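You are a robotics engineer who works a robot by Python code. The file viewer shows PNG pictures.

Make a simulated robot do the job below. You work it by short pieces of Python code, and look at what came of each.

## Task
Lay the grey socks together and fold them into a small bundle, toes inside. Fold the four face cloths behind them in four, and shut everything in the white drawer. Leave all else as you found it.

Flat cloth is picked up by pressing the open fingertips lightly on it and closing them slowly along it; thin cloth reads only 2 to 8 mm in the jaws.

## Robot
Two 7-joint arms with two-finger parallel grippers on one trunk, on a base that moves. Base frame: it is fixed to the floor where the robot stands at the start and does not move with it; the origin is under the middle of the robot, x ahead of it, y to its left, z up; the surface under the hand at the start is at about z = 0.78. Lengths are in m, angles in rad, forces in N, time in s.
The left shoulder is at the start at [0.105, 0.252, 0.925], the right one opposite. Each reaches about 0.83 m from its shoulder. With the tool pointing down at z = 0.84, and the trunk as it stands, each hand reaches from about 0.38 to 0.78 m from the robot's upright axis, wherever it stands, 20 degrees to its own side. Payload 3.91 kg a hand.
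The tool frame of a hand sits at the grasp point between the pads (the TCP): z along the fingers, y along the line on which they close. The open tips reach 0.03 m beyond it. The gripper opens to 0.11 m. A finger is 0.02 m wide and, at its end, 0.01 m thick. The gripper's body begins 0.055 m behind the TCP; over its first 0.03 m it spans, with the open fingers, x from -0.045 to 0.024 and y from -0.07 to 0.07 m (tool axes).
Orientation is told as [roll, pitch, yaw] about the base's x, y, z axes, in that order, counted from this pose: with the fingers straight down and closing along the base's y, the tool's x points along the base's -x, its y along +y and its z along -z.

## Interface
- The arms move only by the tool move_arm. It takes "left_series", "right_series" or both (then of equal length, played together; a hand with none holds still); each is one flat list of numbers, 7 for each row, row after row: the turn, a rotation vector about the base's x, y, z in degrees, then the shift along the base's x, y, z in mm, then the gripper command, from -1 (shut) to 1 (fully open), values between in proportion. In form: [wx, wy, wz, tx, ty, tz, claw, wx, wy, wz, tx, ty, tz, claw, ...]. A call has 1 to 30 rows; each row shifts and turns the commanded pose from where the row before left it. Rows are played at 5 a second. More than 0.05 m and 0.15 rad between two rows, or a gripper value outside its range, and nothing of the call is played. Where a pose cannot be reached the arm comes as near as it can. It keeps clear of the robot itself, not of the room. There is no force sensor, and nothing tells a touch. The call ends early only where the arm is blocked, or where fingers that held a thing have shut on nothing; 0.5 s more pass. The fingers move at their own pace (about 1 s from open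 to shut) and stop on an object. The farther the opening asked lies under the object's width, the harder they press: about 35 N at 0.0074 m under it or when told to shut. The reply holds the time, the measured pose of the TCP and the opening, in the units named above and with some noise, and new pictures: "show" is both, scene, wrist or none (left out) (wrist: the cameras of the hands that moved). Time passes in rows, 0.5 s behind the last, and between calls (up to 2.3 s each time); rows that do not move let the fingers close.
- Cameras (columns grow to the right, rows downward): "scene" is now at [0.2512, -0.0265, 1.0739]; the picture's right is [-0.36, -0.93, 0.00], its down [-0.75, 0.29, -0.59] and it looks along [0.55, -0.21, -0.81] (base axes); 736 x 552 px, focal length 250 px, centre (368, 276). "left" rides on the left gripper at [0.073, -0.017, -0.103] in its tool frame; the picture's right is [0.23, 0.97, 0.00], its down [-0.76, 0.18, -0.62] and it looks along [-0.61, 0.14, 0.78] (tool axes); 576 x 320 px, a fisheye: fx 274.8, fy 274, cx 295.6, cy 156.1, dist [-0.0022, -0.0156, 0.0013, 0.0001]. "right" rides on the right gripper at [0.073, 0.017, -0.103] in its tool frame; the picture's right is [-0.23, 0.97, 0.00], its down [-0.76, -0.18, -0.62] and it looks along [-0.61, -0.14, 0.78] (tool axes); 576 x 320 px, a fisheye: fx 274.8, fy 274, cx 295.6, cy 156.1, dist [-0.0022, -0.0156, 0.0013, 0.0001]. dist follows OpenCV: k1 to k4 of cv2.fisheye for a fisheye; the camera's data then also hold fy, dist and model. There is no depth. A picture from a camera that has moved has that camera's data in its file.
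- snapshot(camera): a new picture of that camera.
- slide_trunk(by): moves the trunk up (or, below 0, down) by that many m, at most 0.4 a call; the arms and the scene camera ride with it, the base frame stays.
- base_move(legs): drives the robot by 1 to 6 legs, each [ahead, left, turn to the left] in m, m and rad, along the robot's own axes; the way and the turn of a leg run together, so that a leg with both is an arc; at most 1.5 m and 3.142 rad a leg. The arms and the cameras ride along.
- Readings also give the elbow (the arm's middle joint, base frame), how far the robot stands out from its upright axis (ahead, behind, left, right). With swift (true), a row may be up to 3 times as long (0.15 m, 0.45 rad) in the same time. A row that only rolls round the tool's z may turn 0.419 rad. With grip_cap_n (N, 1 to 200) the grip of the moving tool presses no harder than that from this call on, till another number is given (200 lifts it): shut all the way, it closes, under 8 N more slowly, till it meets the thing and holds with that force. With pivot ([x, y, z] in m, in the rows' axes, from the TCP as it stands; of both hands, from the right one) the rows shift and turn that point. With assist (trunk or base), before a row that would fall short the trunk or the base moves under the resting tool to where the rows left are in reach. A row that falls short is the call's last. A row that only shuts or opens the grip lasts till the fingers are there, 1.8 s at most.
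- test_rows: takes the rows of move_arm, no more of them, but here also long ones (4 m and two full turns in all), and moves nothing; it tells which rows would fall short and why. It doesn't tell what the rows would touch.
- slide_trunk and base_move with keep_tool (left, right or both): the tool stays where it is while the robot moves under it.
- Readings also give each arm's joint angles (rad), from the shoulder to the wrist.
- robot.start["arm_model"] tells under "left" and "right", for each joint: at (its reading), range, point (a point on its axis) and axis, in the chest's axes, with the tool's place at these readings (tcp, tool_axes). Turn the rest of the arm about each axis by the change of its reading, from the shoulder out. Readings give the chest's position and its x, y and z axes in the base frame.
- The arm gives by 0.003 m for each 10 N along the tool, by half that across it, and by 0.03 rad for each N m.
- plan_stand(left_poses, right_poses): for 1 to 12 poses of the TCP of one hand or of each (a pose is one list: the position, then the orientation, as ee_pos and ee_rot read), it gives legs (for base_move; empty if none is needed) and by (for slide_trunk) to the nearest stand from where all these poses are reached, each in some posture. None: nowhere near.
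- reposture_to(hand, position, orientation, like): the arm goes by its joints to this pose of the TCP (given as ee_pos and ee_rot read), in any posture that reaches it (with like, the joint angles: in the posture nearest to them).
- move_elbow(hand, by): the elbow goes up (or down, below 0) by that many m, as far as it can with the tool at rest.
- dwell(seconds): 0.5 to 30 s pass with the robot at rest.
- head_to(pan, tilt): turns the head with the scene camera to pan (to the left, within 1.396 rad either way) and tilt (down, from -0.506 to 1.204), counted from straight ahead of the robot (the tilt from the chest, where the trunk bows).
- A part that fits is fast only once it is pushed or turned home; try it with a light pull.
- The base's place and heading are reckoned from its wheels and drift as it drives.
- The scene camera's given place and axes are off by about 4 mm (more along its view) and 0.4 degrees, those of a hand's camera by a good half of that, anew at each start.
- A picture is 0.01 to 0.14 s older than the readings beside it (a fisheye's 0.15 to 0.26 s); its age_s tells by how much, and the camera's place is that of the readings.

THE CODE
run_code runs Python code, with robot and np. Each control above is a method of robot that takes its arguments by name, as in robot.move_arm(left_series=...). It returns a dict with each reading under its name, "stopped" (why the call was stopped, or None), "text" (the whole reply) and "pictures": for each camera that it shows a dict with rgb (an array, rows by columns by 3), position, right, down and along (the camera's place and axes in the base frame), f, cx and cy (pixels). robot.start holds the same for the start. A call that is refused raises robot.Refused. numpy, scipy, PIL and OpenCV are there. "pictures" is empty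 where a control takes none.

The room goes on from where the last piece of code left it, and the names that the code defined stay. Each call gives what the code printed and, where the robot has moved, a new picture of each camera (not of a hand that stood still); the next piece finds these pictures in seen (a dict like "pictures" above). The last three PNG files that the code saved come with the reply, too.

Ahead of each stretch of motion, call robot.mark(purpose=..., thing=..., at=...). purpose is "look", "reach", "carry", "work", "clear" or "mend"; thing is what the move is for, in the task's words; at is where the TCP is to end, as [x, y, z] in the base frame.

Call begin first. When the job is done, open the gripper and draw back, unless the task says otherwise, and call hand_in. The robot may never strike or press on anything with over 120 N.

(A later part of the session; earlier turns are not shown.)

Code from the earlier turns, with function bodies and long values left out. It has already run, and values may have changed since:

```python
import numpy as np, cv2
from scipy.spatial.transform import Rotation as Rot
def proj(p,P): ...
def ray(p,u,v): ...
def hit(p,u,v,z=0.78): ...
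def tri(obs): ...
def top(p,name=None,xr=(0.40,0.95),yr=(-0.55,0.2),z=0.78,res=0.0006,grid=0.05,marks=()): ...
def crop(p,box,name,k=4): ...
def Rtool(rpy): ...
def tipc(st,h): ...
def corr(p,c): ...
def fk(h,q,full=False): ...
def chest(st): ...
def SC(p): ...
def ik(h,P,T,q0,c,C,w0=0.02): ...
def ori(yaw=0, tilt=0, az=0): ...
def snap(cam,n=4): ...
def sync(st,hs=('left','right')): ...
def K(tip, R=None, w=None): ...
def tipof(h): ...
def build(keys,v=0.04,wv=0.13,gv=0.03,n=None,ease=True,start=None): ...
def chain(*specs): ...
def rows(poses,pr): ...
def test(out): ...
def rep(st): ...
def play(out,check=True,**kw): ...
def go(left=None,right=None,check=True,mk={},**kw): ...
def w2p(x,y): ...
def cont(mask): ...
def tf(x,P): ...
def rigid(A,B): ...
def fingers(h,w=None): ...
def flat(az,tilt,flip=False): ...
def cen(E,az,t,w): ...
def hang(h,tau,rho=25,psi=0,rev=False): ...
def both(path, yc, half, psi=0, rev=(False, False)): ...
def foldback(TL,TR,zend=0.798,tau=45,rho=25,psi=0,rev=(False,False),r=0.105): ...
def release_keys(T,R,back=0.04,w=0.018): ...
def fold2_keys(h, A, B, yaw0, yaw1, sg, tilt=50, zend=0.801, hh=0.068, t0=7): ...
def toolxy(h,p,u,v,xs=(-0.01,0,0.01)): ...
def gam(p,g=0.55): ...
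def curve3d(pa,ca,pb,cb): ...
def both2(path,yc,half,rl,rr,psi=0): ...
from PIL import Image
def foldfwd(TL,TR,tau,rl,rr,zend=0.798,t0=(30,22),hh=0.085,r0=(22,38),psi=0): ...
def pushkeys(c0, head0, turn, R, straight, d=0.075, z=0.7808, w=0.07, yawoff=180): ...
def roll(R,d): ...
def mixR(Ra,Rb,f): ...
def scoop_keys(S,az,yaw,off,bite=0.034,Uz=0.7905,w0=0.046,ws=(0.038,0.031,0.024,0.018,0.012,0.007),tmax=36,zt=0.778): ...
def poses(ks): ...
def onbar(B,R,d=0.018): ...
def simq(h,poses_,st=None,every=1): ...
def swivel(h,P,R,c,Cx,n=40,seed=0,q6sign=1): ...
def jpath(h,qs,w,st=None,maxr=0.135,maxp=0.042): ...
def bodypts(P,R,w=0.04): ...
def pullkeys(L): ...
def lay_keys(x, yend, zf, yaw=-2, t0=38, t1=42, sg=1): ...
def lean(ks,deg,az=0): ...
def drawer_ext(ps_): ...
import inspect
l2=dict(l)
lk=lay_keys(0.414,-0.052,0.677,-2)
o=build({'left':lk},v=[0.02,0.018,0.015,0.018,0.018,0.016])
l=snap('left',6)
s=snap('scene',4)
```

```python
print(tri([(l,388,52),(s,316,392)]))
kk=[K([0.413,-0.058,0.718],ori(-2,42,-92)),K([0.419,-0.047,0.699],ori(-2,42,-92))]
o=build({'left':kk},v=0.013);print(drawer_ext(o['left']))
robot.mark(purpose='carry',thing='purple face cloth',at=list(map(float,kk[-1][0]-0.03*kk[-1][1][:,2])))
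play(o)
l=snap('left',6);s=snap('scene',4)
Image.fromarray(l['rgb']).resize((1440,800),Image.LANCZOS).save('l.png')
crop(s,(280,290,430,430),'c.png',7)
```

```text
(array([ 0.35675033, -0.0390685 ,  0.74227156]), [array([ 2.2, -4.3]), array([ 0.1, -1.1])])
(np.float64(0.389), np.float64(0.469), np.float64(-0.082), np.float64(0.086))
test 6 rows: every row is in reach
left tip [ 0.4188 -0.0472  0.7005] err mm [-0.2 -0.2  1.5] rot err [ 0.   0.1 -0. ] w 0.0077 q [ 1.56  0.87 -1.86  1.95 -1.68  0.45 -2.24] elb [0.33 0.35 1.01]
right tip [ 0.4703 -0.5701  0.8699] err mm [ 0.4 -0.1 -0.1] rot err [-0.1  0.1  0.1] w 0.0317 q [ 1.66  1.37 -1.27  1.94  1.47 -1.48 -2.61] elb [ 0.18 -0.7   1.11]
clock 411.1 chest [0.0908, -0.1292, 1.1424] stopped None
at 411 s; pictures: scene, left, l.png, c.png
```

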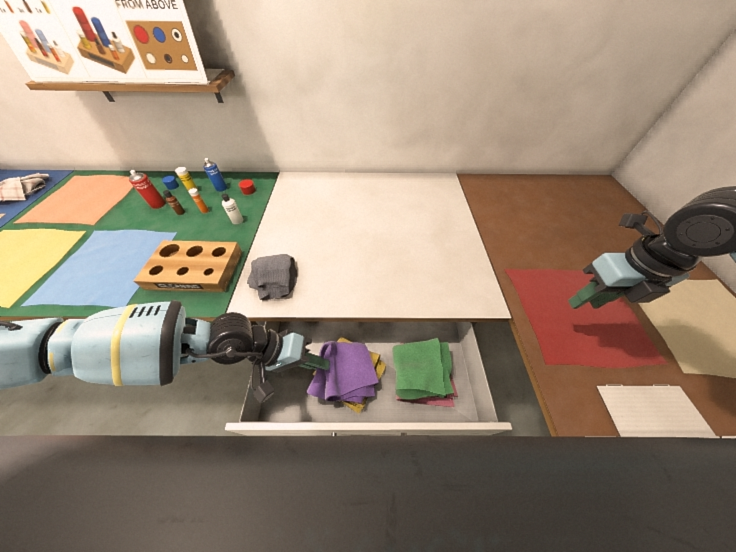

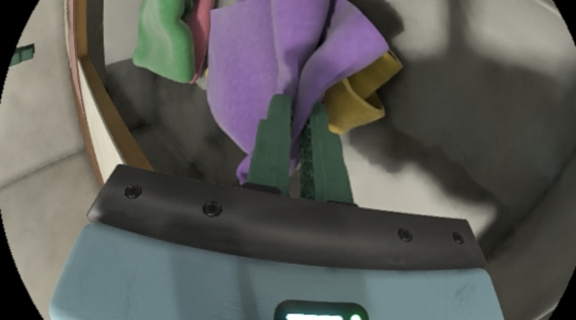

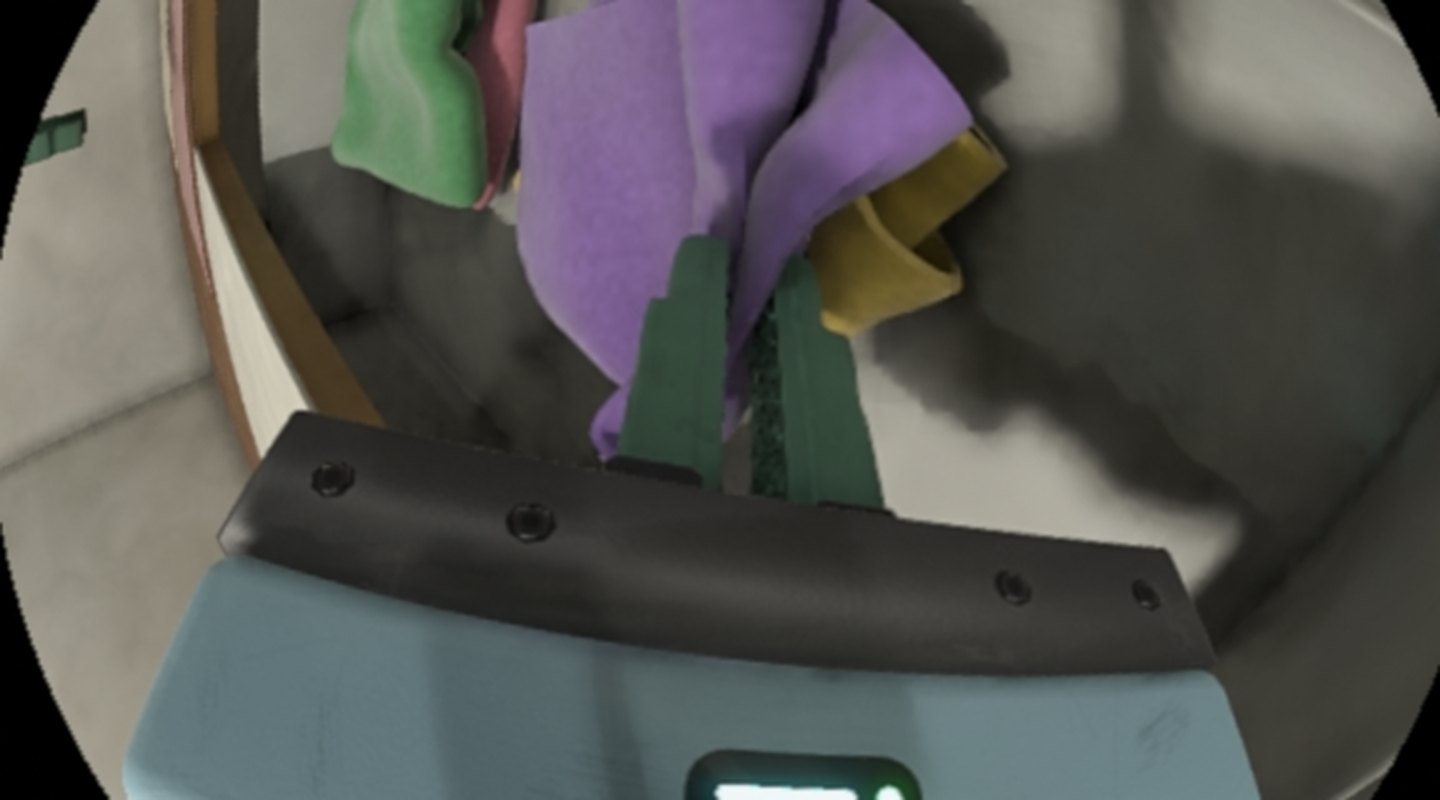

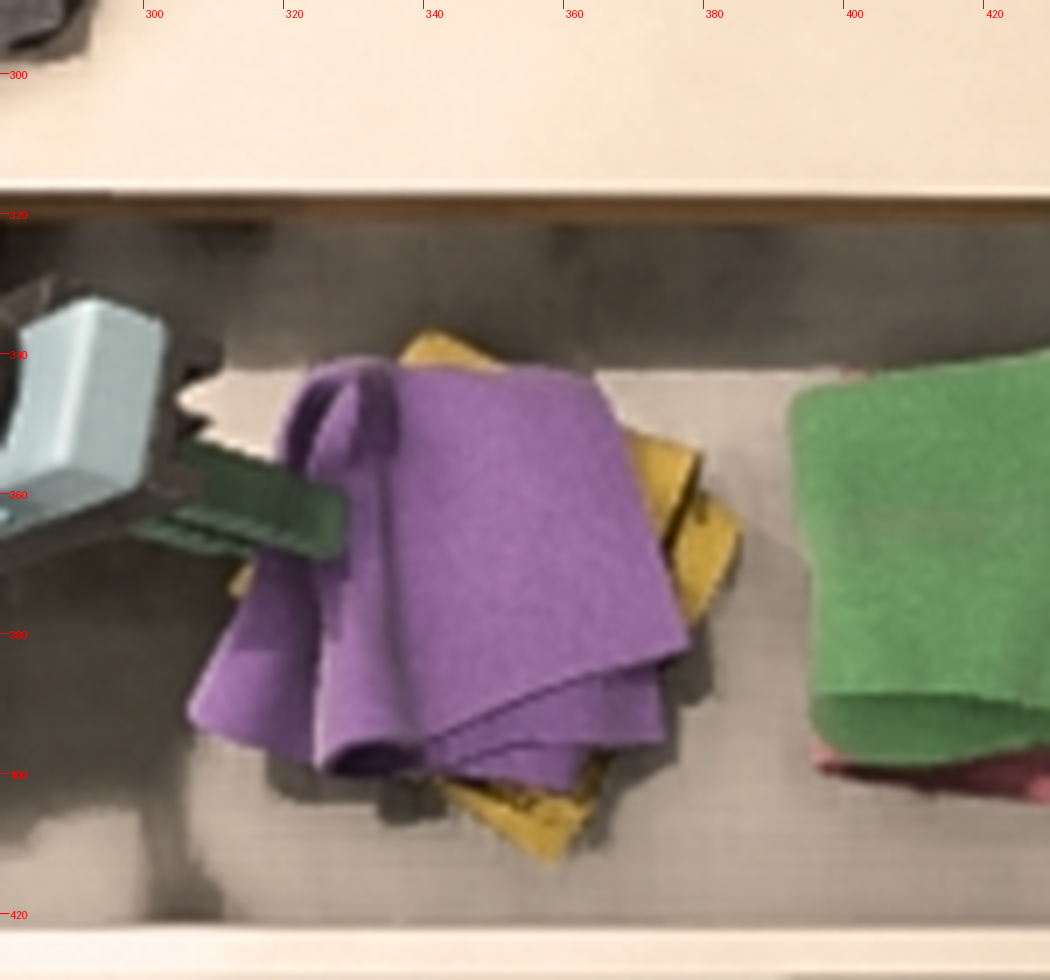

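```python
kk=[K([0.419,-0.046,0.701],ori(-2,41,-92),0.028),K([0.419,-0.022,0.716],ori(-2,30,-92),0.034),K([0.42,0.002,0.748],ori(-2,18,-92),0.04),K([0.43,0.015,0.80],ori(-2,8,-92),0.05)]
o=build({'left':kk},v=[0.01,0.014,0.02,0.03],gv=0.008);print(drawer_ext(o['left']))
robot.mark(purpose='clear',thing='purple face cloth',at=list(map(float,kk[-1][0]-0.03*kk[-1][1][:,2])))
play(o)
l=snap('left',6);s=snap('scene',4)
Image.fromarray(l['rgb']).resize((1440,800),Image.LANCZOS).save('l.png')
crop(s,(280,290,430,430),'c.png',7)
```

```text
(np.float64(0.399), np.float64(0.469), np.float64(-0.064), np.float64(0.089))
test 11 rows: every row is in reach
left tip [0.43   0.0148 0.8009] err mm [-0.  -0.2  0.9] rot err [-0.  -0.1 -0. ] w 0.0509 q [ 1.95  0.82 -1.86  2.21 -1.82  1.18 -1.72] elb [0.37 0.34 1.1 ]
right tip [ 0.4704 -0.5702  0.8696] err mm [ 0.5 -0.2 -0.4] rot err [-0.1  0.1  0.1] w 0.0317 q [ 1.66  1.37 -1.27  1.94  1.47 -1.48 -2.61] elb [ 0.18 -0.7   1.11]
clock 414.3 chest [0.0906, -0.1291, 1.1432] stopped None
at 414 s; pictures: scene, left, l.png, c.png
```

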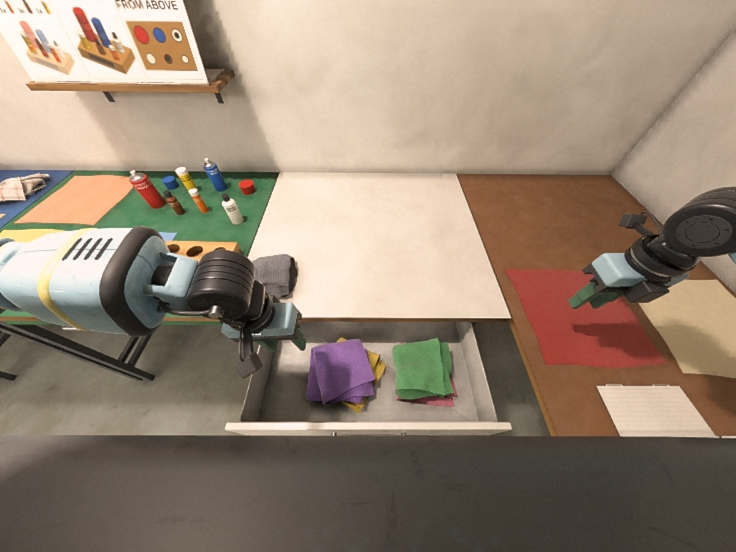

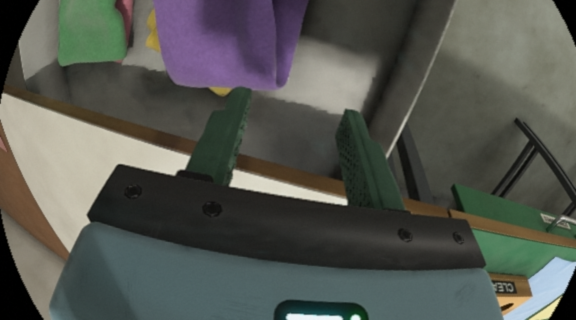

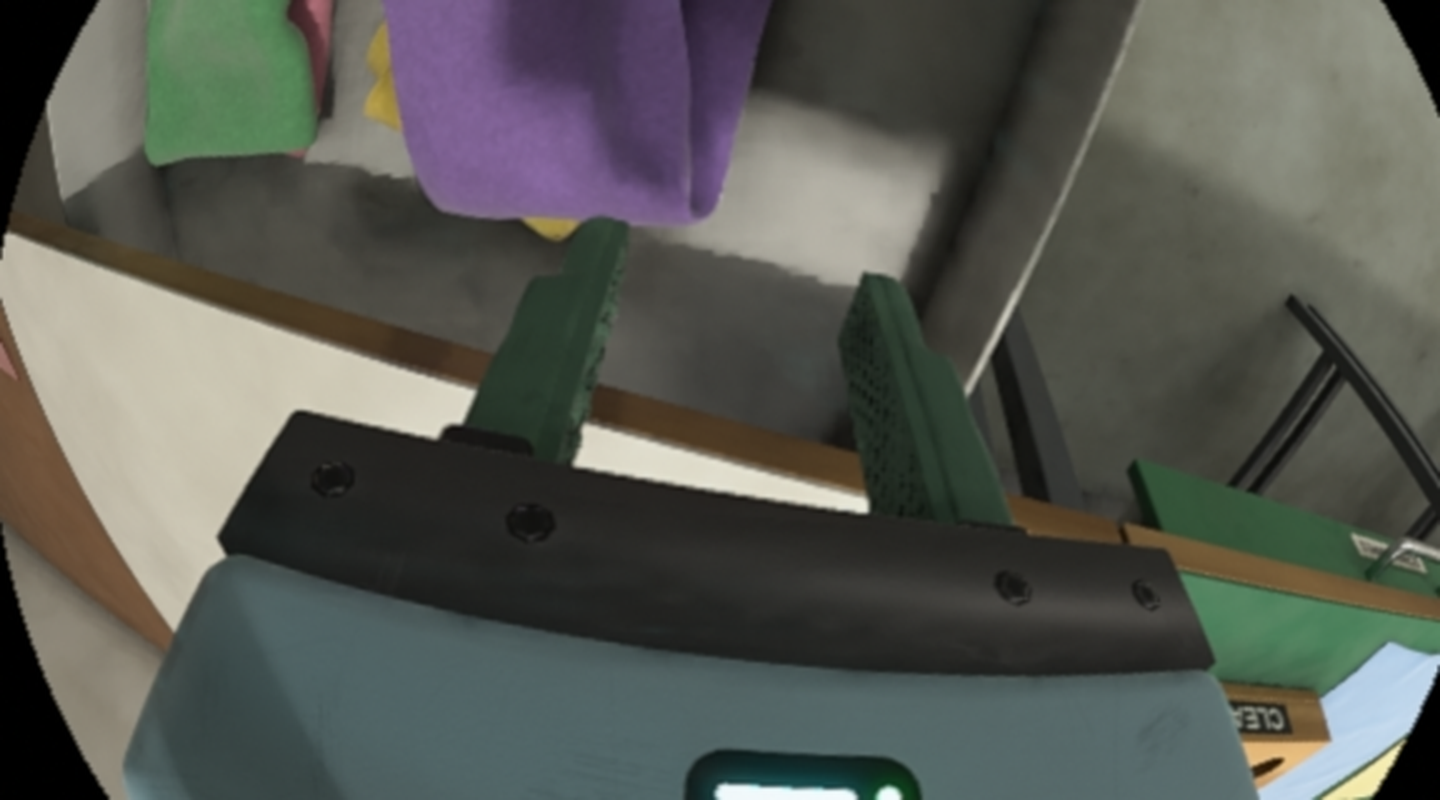

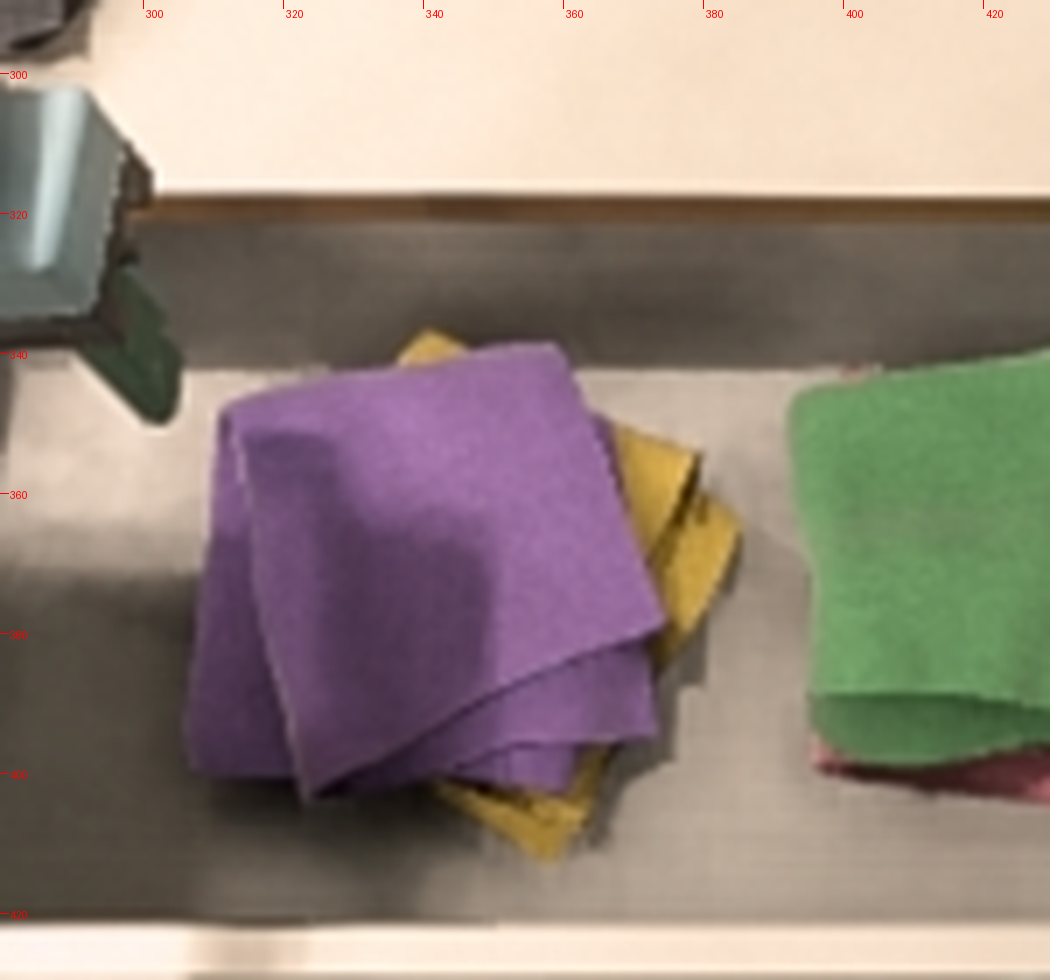

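```python
s=snap('scene',12)
s2=dict(s);s2['rgb']=(255*(s['rgb']/255.)**0.75).astype(np.uint8)
top(s2,'d.png',xr=(0.30,0.52),yr=(-0.22,0.04),z=0.69,res=0.00025,grid=0.02)
crop(s2,(300,330,390,420),'c.png',12)
for n,(u,v),z in (('top corner',(374,379),0.695),('2nd',(373,395),0.688),('3rd',(361,402),0.682),('upper loop end',(323,404),0.70),('lower loop end',(306,399),0.68),('folded corner',(311,348),0.69),('spine end',(359,339),0.695)): print(n,hit(s,u,v,z).round(3))
```

```text
top corner [ 0.388 -0.159  0.695]
2nd [ 0.356 -0.155  0.688]
3rd [ 0.344 -0.129  0.682]
upper loop end [ 0.339 -0.048  0.7  ]
lower loop end [ 0.354 -0.006  0.68 ]
folded corner [ 0.467 -0.007  0.69 ]
spine end [ 0.484 -0.126  0.695]
at 414 s; pictures: d.png, c.png
```

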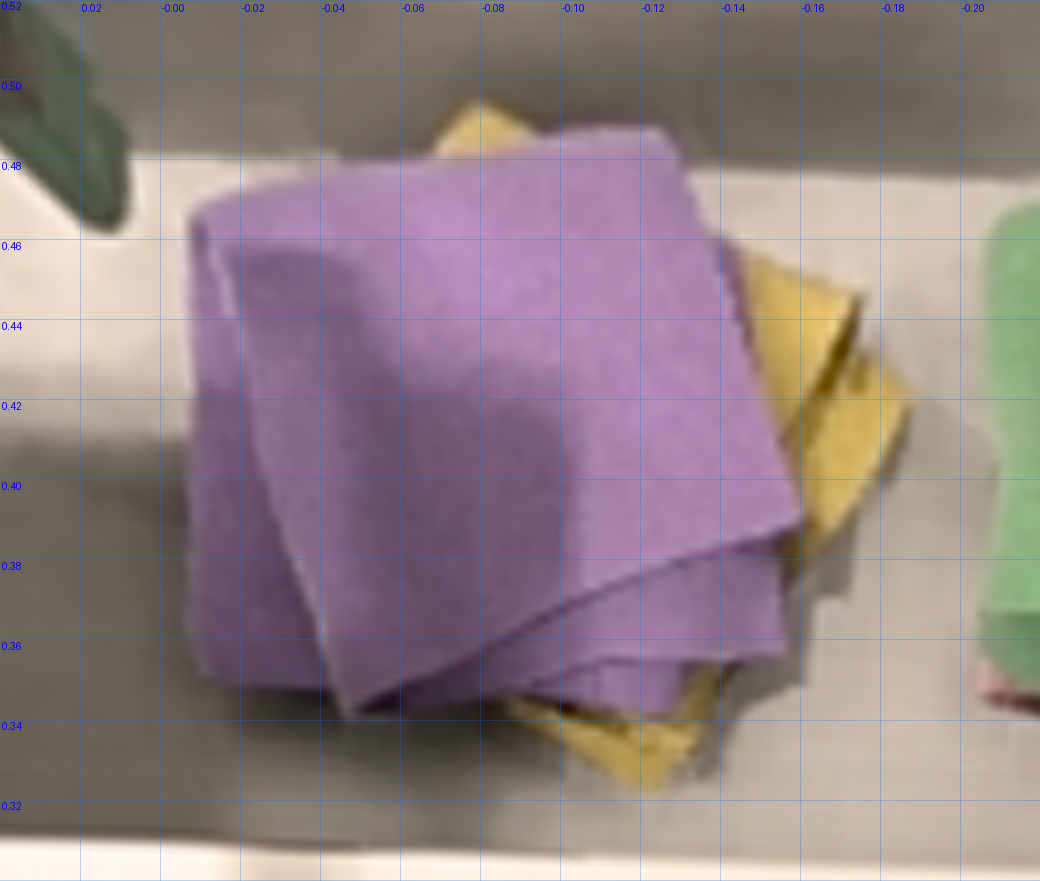

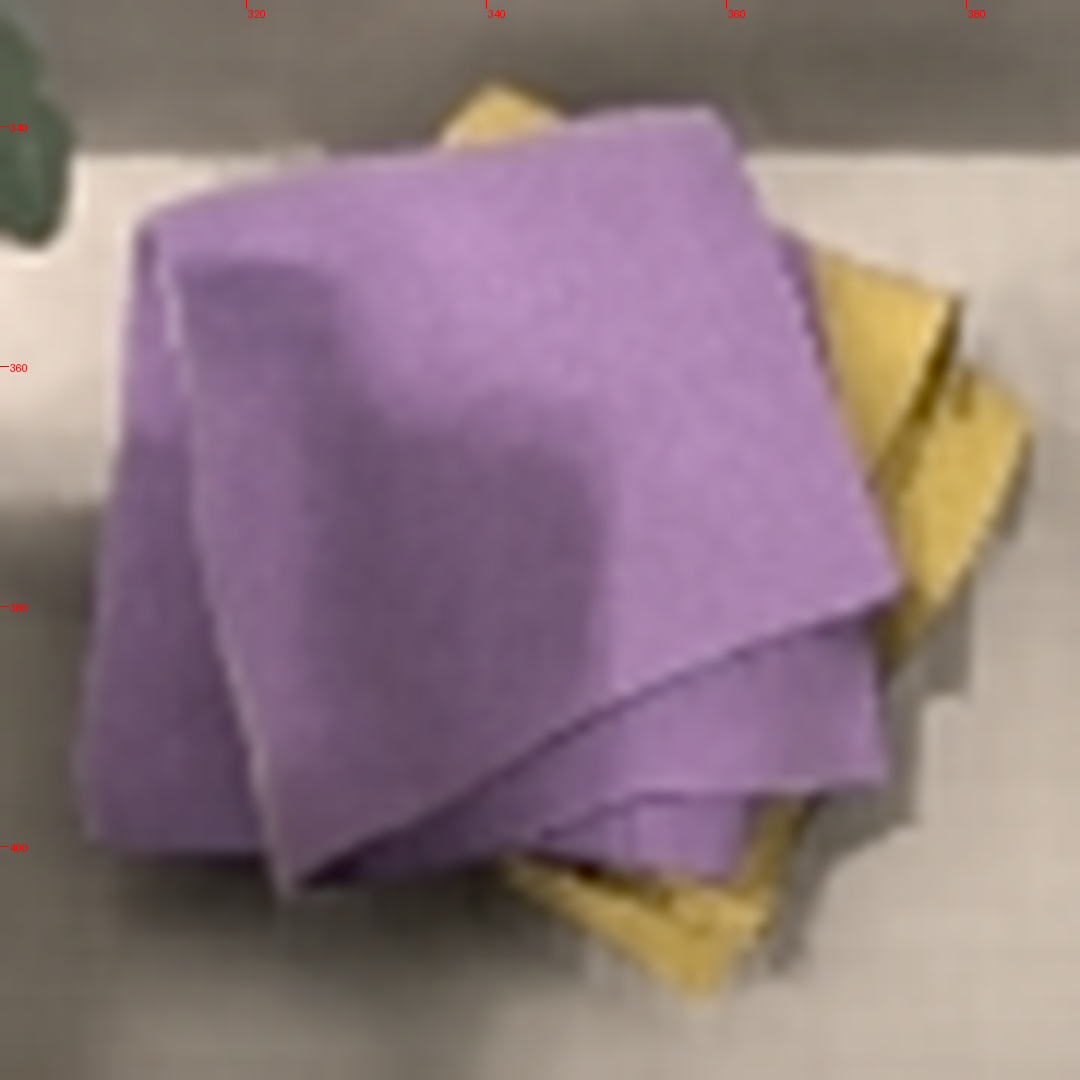

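```python
s0=s;l0=l
kk=[K([0.385,-0.04,0.765],ori(14,12,-76),0.046)]
o=build({'left':kk},v=0.025);print(drawer_ext(o['left']))
robot.mark(purpose='mend',thing='purple face cloth',at=[0.372,-0.045,0.71])
play(o)
l=snap('left',8);s=snap('scene',4)
l2=dict(l);l2['rgb']=(255*(l['rgb']/255.)**0.75).astype(np.uint8)
crop(l2,(120,0,480,200),'l.png',4)
print(l['position'])
```

```text
Traceback (most recent call last):
  File "code199", line 3, in <module>
    o=build({'left':kk},v=0.025);print(drawer_ext(o['left']))
                                       ~~~~~~~~~~^^^^^^^^^^^
  File "code184", line 5, in drawer_ext
    return low[:,0].min().round(3),low[:,0].max().round(3),low[:,1].min().round(3),low[:,1].max().round(3)
           ~~~~~~~~~~~~^^
ValueError: zero-size array to reduction operation minimum which has no identity
at 414 s; pictures: none, as the robot has not moved
```

```python
kk=[K([0.372,-0.04,0.76],ori(14,12,-76),0.046)]
o=build({'left':kk},v=0.025)
robot.mark(purpose='mend',thing='purple face cloth',at=[0.372,-0.045,0.71])
play(o)
l=snap('left',8);s=snap('scene',4)
l2=dict(l);l2['rgb']=(255*(l['rgb']/255.)**0.75).astype(np.uint8)
crop(l2,(120,0,480,200),'l.png',4)
print(l['position'])
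```

```text
test 5 rows: every row is in reach
left tip [ 0.3713 -0.0408  0.7616] err mm [-0.7 -0.8  1.6] rot err [-0.   0.1  0.1] w 0.0448 q [ 1.76  0.69 -1.87  2.31 -2.15  1.19 -1.14] elb [0.38 0.3  1.05]
right tip [ 0.4704 -0.5702  0.8699] err mm [ 0.5 -0.2 -0.1] rot err [-0.1  0.1  0.1] w 0.0317 q [ 1.66  1.37 -1.27  1.94  1.47 -1.48 -2.61] elb [ 0.18 -0.7   1.11]
clock 415.8 chest [0.0906, -0.129, 1.1431] stopped None
[ 0.298  -0.0484  0.8945]
at 416 s; pictures: scene, left, l.png
```

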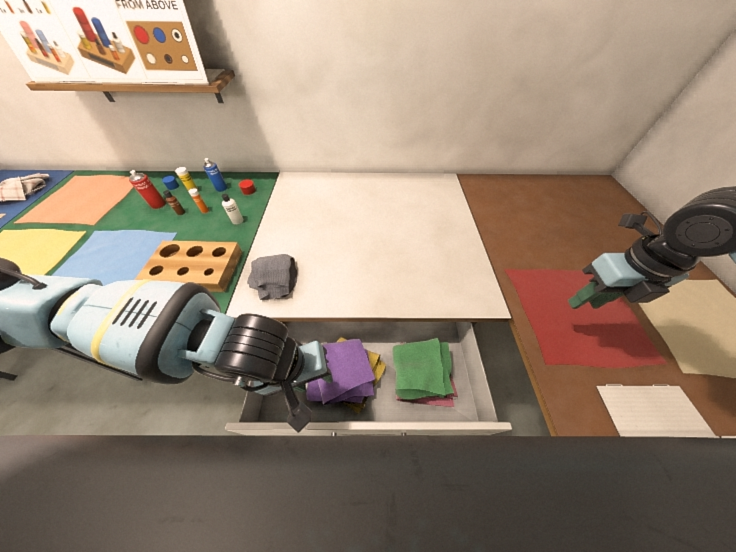

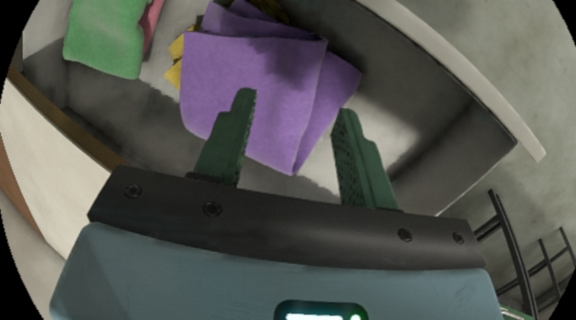

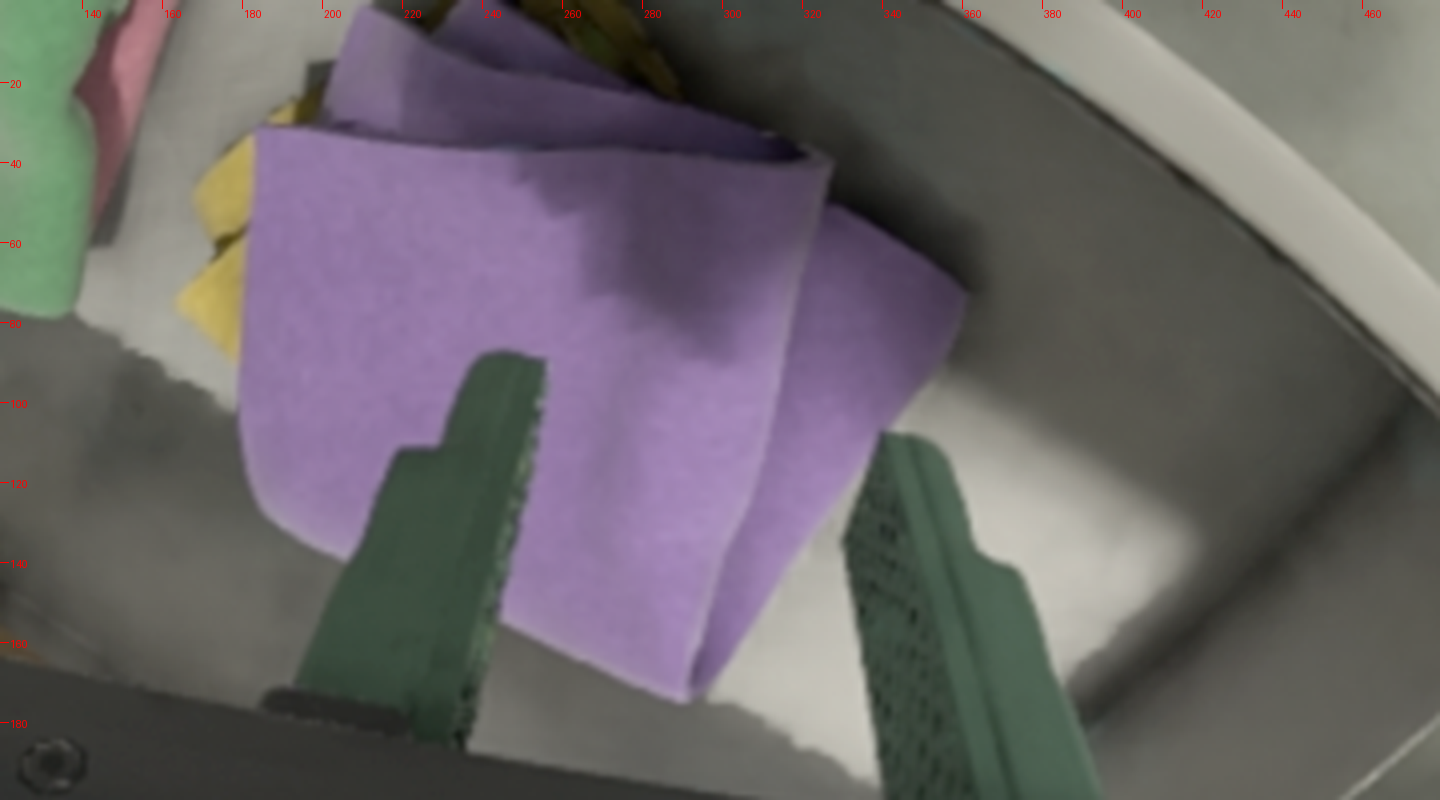

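```python
for n,a,b in (('top corner',(183,30.5),(374.3,378.2)),('2nd',(210,0.5),(372.8,394.2)),('upper loop end',(327.5,39.5),(323,403.8)),('lower loop end',(361,72),(306.5,398.8)),('folded corner',(291,174),(311,347.5)),('spine end',(184,126),(359,338.5)),('yellow r',(163,75),(379.3,354.3)),('yellow r2',(167.5,49),(385,365))):
    X,e=tri([(l,*a),(s0,*b)]);print(n,X.round(4),e)
```

```text
top corner [ 0.392  -0.1599  0.6875] [array([ 0.1, -0.5]), array([-0.1, -0.2])]
2nd [ 0.3633 -0.1556  0.6641] [array([ 0.3, -0.9]), array([-0.1, -0.4])]
upper loop end [ 0.3423 -0.0459  0.6879] [array([ 0.2, -0.8]), array([-0. , -0.3])]
lower loop end [ 0.3536 -0.0086  0.6811] [array([0.6, 1.2]), array([0.4, 0.3])]
folded corner [ 0.4632 -0.011   0.7019] [array([0.9, 0.8]), array([0.5, 0.1])]
spine end [ 0.4854 -0.1272  0.6926] [array([0.6, 1.7]), array([0.6, 0.5])]
yellow r [ 0.4515 -0.175   0.6762] [array([-0.1, -0.7]), array([-0.2, -0.3])]
yellow r2 [ 0.4315 -0.1885  0.6576] [array([-0. , -1.5]), array([-0.3, -0.6])]
at 416 s; pictures: none, as the robot has not moved
```

```python
off=(-0.0007,-0.0006,0.0014)
ks=scoop_keys((0.367,-0.037),-71,19,off,bite=0.031,Uz=0.684,zt=0.679,w0=0.040,ws=(0.033,0.026,0.019,0.013,0.008),tmax=20)
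for k in ks: print(k[0].round(4),np.degrees(np.arccos(-k[1][2,2])).round(1),k[2])
o=build({'left':[K(ks[0][0]+[0,0,0.03],ks[0][1],ks[0][2]),ks[0]]},v=[0.025,0.014]);print(drawer_ext(o['left']+poses(ks)))
robot.mark(purpose='mend',thing='purple face cloth',at=list(map(float,ks[0][0]-0.03*ks[0][1][:,2])))
play(o)
l1=l
l=snap('left',8);s=snap('scene',4)
l2=dict(l);l2['rgb']=(255*(l['rgb']/255.)**0.65).astype(np.uint8)
crop(l2,(120,0,480,200),'l.png',4)
```

```text
[ 0.3713 -0.0469  0.6806] 5.7 0.04
[ 0.3725 -0.0502  0.6807] 6.7 0.033
[ 0.3736 -0.0535  0.6808] 8.0 0.026
[ 0.3747 -0.0569  0.681 ] 9.9 0.019
[ 0.3757 -0.0597  0.6812] 12.6 0.013
[ 0.3765 -0.0621  0.6815] 16.1 0.008
[ 0.3765 -0.0621  0.6815] 16.1 0.0
(np.float64(0.324), np.float64(0.39), np.float64(-0.078), np.float64(0.04))
test 6 rows: every row is in reach
left tip [ 0.3707 -0.0467  0.6817] err mm [-0.5  0.2  1.2] rot err [-0.   0.1  0.2] w 0.039 q [ 1.63  0.55 -1.94  2.11 -2.25  1.2  -1.04] elb [0.39 0.26 1.  ]
right tip [ 0.4703 -0.5702  0.8699] err mm [ 0.4 -0.2 -0.1] rot err [-0.1  0.1  0.1] w 0.0317 q [ 1.66  1.37 -1.26  1.94  1.47 -1.48 -2.61] elb [ 0.18 -0.71  1.11]
clock 417.5 chest [0.091, -0.1291, 1.1413] stopped None
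at 417 s; pictures: scene, left, l.png
```

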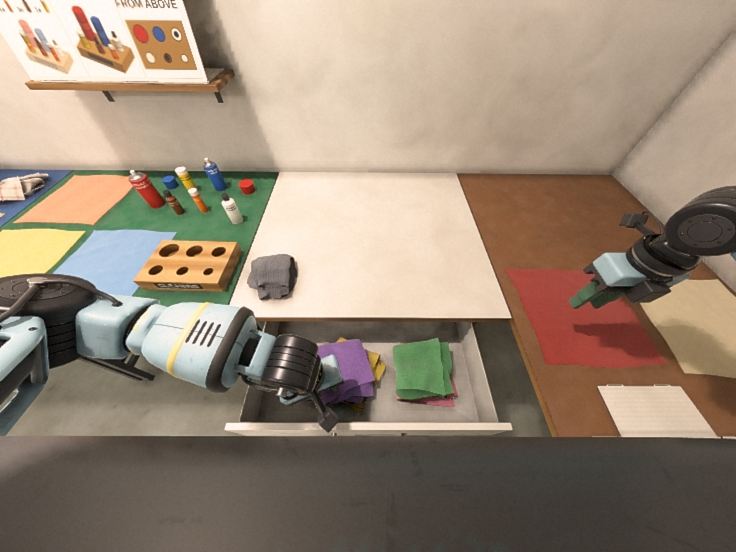

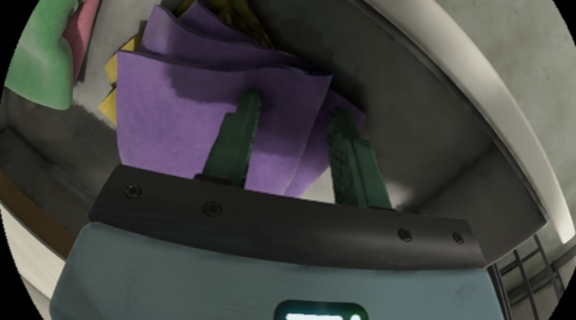

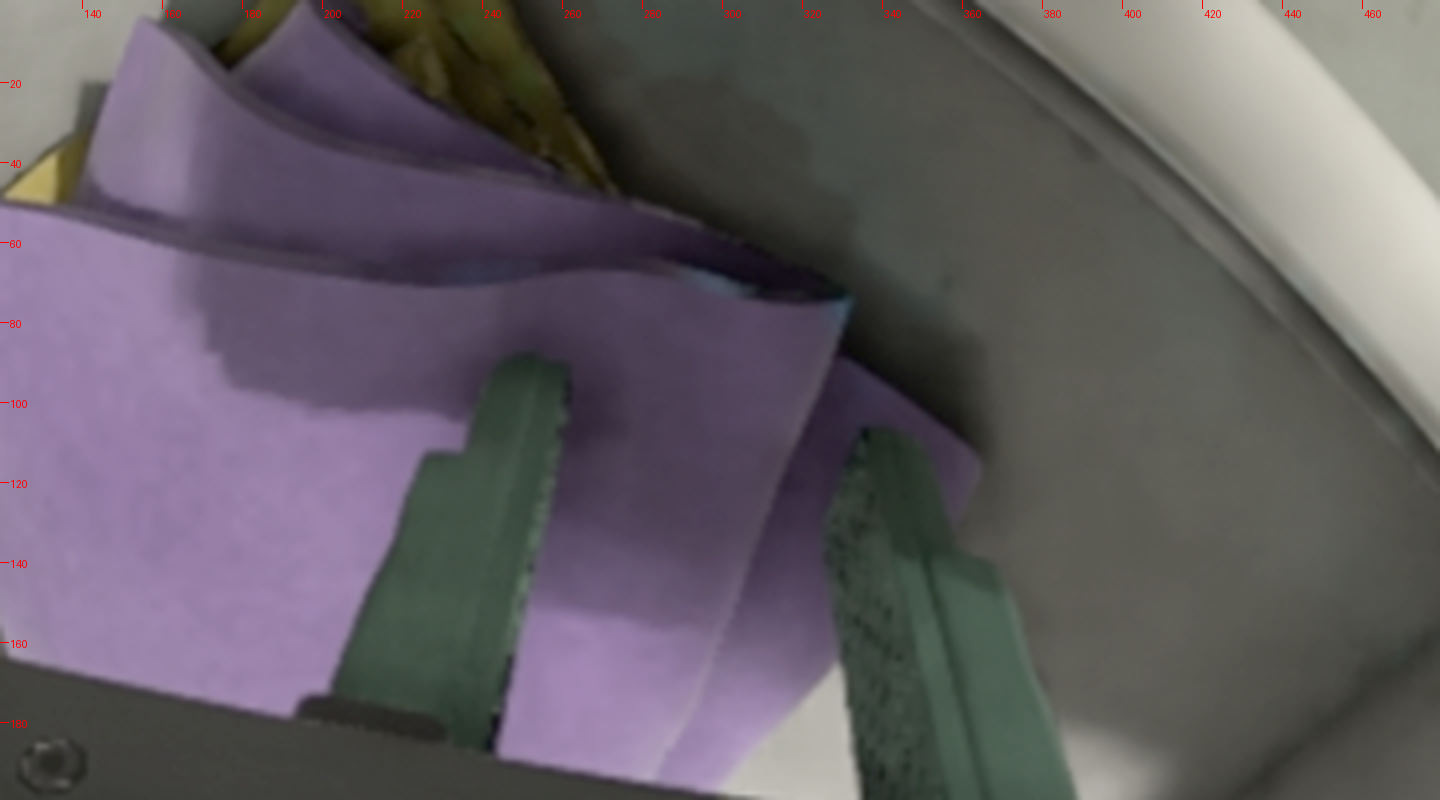

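```python
for n,a,b,c in (('top corner',(183,30.5),(374.3,378.2),(118,49.5)),('2nd',(210,0.5),(372.8,394.2),(155,4)),('upper loop end',(327.5,39.5),(323,403.8),(332.5,73.5)),('lower loop end',(361,72),(306.5,398.8),(365,114))):
    X,e=tri([(l1,*a),(s0,*b),(l,*c)]);print(n,X.round(4),e, tri([(l1,*a),(l,*c)])[0].round(4),tri([(s0,*b),(l,*c)])[0].round(4))
for z in (0.67,0.68,0.69): print(z,hit(l,332.5,73.5,z).round(4),hit(l,365,114,z).round(4))
```

```text
top corner [ 0.3926 -0.1607  0.6838] [array([ 1.4, -1.1]), array([0.2, 0. ]), array([-1.4,  1.9])] [ 0.401  -0.1699  0.6686] [ 0.3923 -0.1605  0.6825]
2nd [ 0.3633 -0.1558  0.663 ] [array([ 0.7, -1.1]), array([ 0. , -0.3]), array([-0.5,  0.8])] [ 0.3688 -0.1635  0.6476] [ 0.3627 -0.1558  0.6627]
upper loop end [ 0.3422 -0.0451  0.6832] [array([ 1.8, -1.5]), array([-0.1,  0.2]), array([-3.7,  2.3])] [ 0.3416 -0.0451  0.6846] [ 0.3438 -0.0427  0.6722]
lower loop end [ 0.3595 -0.0031  0.6532] [array([1.8, 0.2]), array([0.6, 0. ]), array([-0.7,  0.9])] [ 0.3584 -0.0049  0.6568] [ 3.607e-01 -3.000e-04  6.470e-01]
0.67 [ 0.3438 -0.0413  0.67  ] [ 0.3529 -0.0105  0.67  ]
0.68 [ 0.341  -0.0436  0.68  ] [ 0.3494 -0.0149  0.68  ]
0.69 [ 0.3381 -0.0459  0.69  ] [ 0.346  -0.0193  0.69  ]
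at 417 s; pictures: none, as the robot has not moved
```

```python
ks=scoop_keys((0.367,-0.037),-71,19,off,bite=0.031,Uz=0.677,zt=0.6705,w0=0.040,ws=(0.033,0.026,0.019,0.013,0.008),tmax=20)
print(drawer_ext(poses(ks)))
go(left=[ks[0]],v=0.006)
l3=l
l=snap('left',8)
l2=dict(l);l2['rgb']=(255*(l['rgb']/255.)**0.6).astype(np.uint8)
crop(l2,(180,0,420,200),'l.png',5)
```

```text
(np.float64(0.318), np.float64(0.39), np.float64(-0.078), np.float64(0.056))
test 2 rows: every row is in reach
left tip [ 0.3714 -0.0468  0.6748] err mm [-0.1  0.3  1.8] rot err [-0.3 -0.2  0.1] w 0.039 q [ 1.61  0.57 -1.94  2.1  -2.3   1.16 -1.05] elb [0.38 0.27 1.  ]
right tip [ 0.4702 -0.5701  0.8699] err mm [ 0.3 -0.1 -0.1] rot err [-0.1  0.1  0.1] w 0.0317 q [ 1.66  1.37 -1.26  1.94  1.47 -1.48 -2.61] elb [ 0.18 -0.71  1.11]
clock 418.4 chest [0.0908, -0.1291, 1.1413] stopped None
at 418 s; pictures: scene, left, l.png
```

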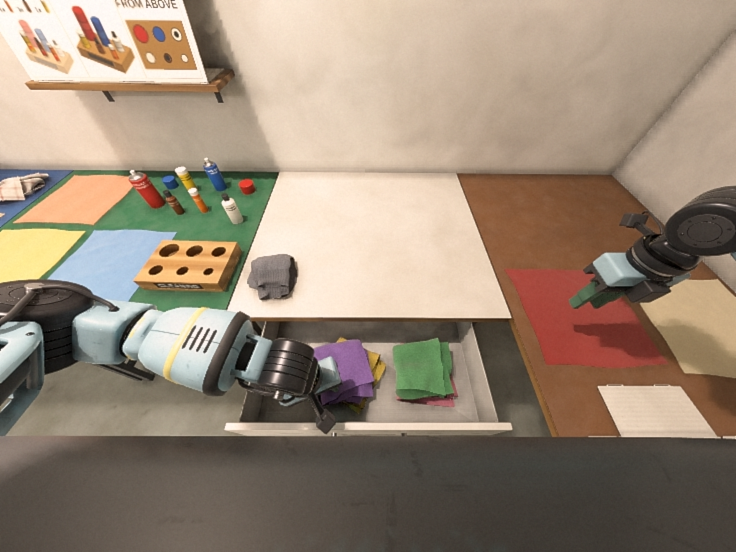

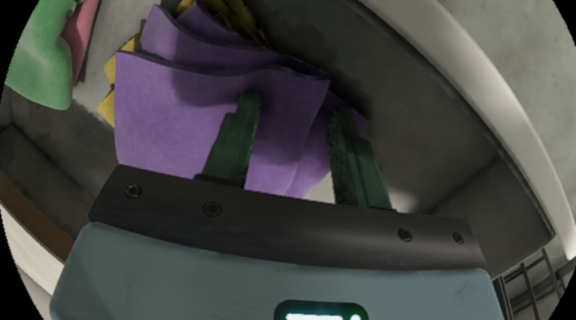

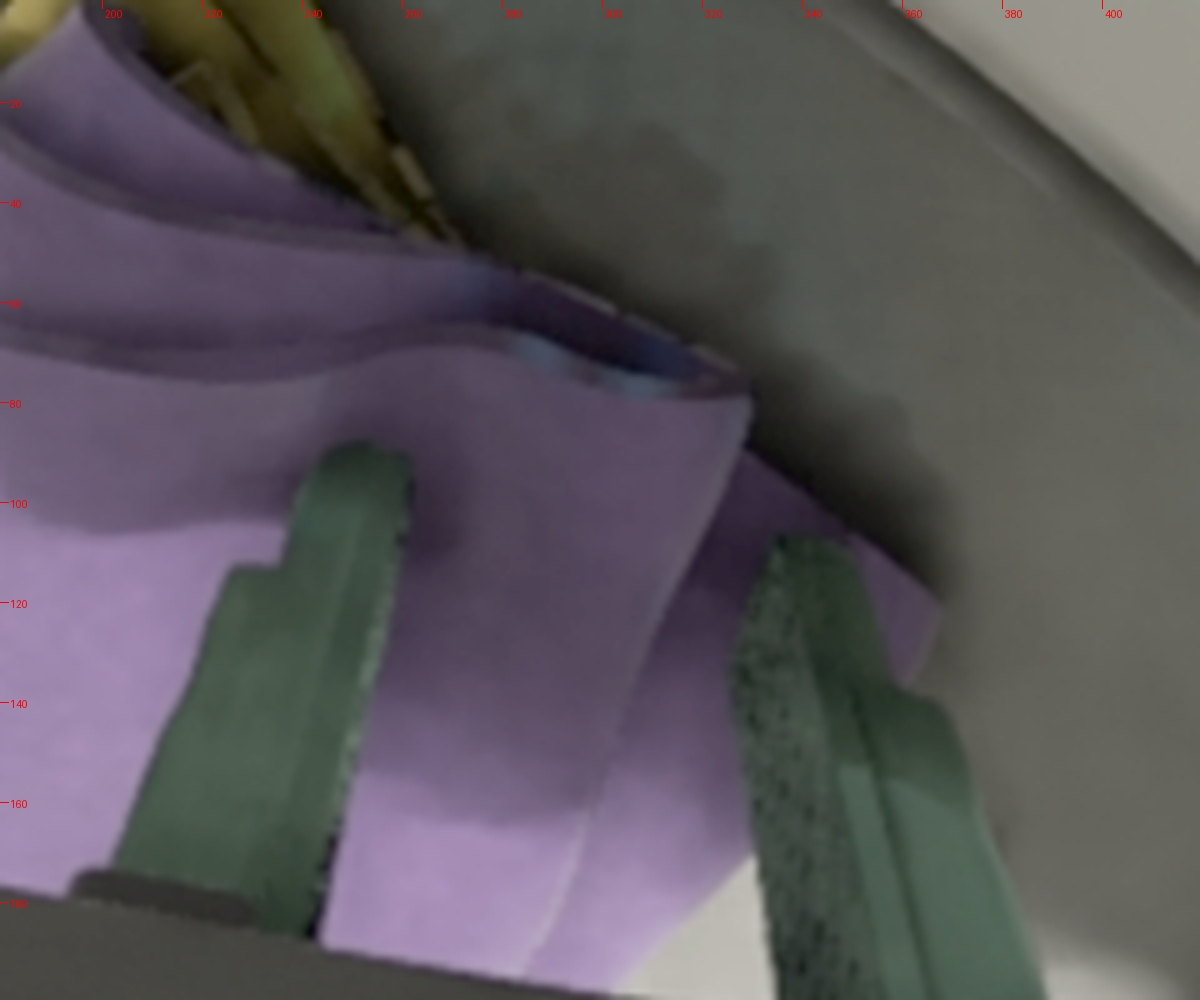

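```python
robot.mark(purpose='mend',thing='purple face cloth',at=list(map(float,ks[-1][0]-0.03*ks[-1][1][:,2])))
play({'left':poses(ks[1:])})
l=snap('left',8)
l2=dict(l);l2['rgb']=(255*(l['rgb']/255.)**0.6).astype(np.uint8)
crop(l2,(120,0,440,200),'l.png',4)
```

```text
test 6 rows: every row is in reach
left tip [ 0.3765 -0.0623  0.6763] err mm [-0.2 -0.1  2.1] rot err [ 0.1 -0.2  0.1] w 0.0045 q [ 1.54  0.67 -1.92  2.14 -2.47  0.98 -1.04] elb [0.36 0.3  0.99]
right tip [ 0.4702 -0.5702  0.8699] err mm [ 0.3 -0.2 -0.1] rot err [-0.1  0.1  0.1] w 0.0317 q [ 1.66  1.37 -1.26  1.94  1.47 -1.48 -2.61] elb [ 0.18 -0.71  1.11]
clock 420.7 chest [0.0909, -0.1292, 1.1413] stopped None
at 421 s; pictures: scene, left, l.png
```

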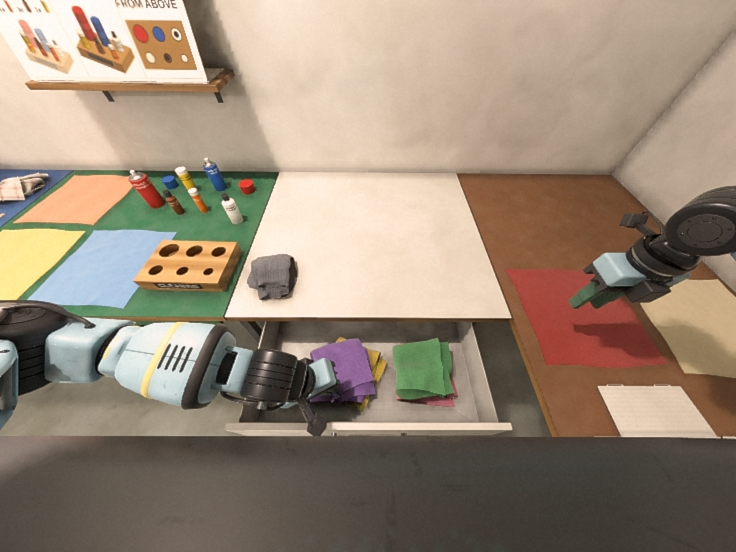

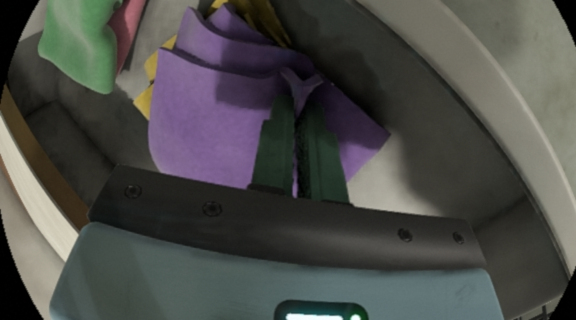

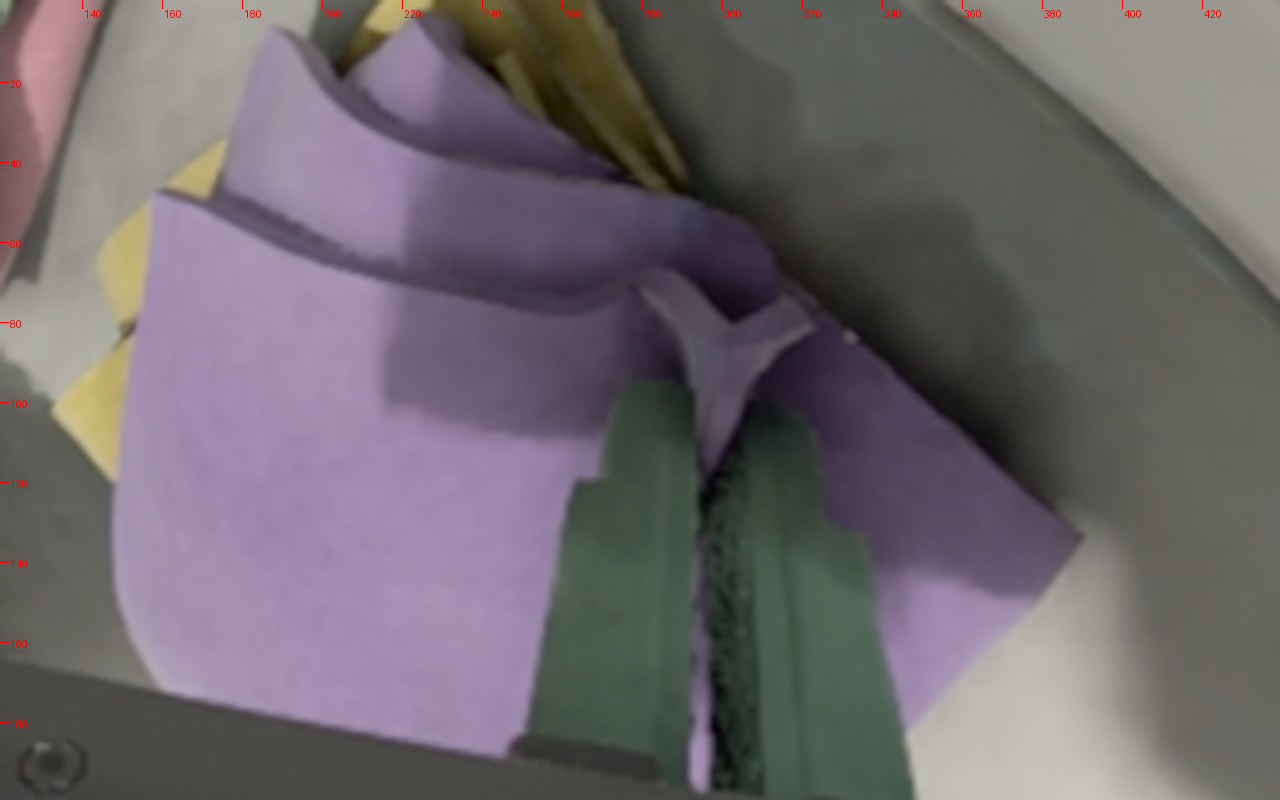

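```python
Cc=np.array([0.465,-0.01,0.]);k0=ks[-1]
def swing(deg,dz,w=None):
    Q=Rot.from_euler('z',-deg,degrees=True).as_matrix()
    return K(Cc+Q@(k0[0]-Cc)+[0,0,dz],Q@k0[1],w)
kk=[swing(2,0.010),swing(9,0.016),swing(17,0.012)]
o=build({'left':kk},v=0.008);print(drawer_ext(o['left']),[k[0].round(3) for k in kk])
robot.mark(purpose='mend',thing='purple face cloth',at=list(map(float,kk[-1][0]-0.03*kk[-1][1][:,2])))
play(o)
l=snap('left',8);s=snap('scene',6)
l2=dict(l);l2['rgb']=(255*(l['rgb']/255.)**0.6).astype(np.uint8)
crop(l2,(120,0,440,200),'l.png',4)
crop(s,(300,330,390,420),'c.png',10)
```

```text
(np.float64(0.324), np.float64(0.407), np.float64(-0.074), np.float64(0.062)) [array([ 0.375, -0.059,  0.684]), array([ 0.369, -0.048,  0.69 ]), array([ 0.365, -0.034,  0.686])]
test 6 rows: every row is in reach
left tip [ 0.3656 -0.034   0.6881] err mm [0.5 0.2 1.9] rot err [-0.2  0.1  0.2] w 0.0045 q [ 1.68  0.75 -2.04  2.17 -2.3   0.84 -1.41] elb [0.36 0.32 1.03]
right tip [ 0.4703 -0.5702  0.8698] err mm [ 0.4 -0.2 -0.2] rot err [-0.1  0.1  0.1] w 0.0317 q [ 1.66  1.37 -1.26  1.94  1.47 -1.48 -2.61] elb [ 0.18 -0.71  1.11]
clock 422.3 chest [0.091, -0.1292, 1.1415] stopped None
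at 426 s; pictures: scene, left, l.png, c.png
```

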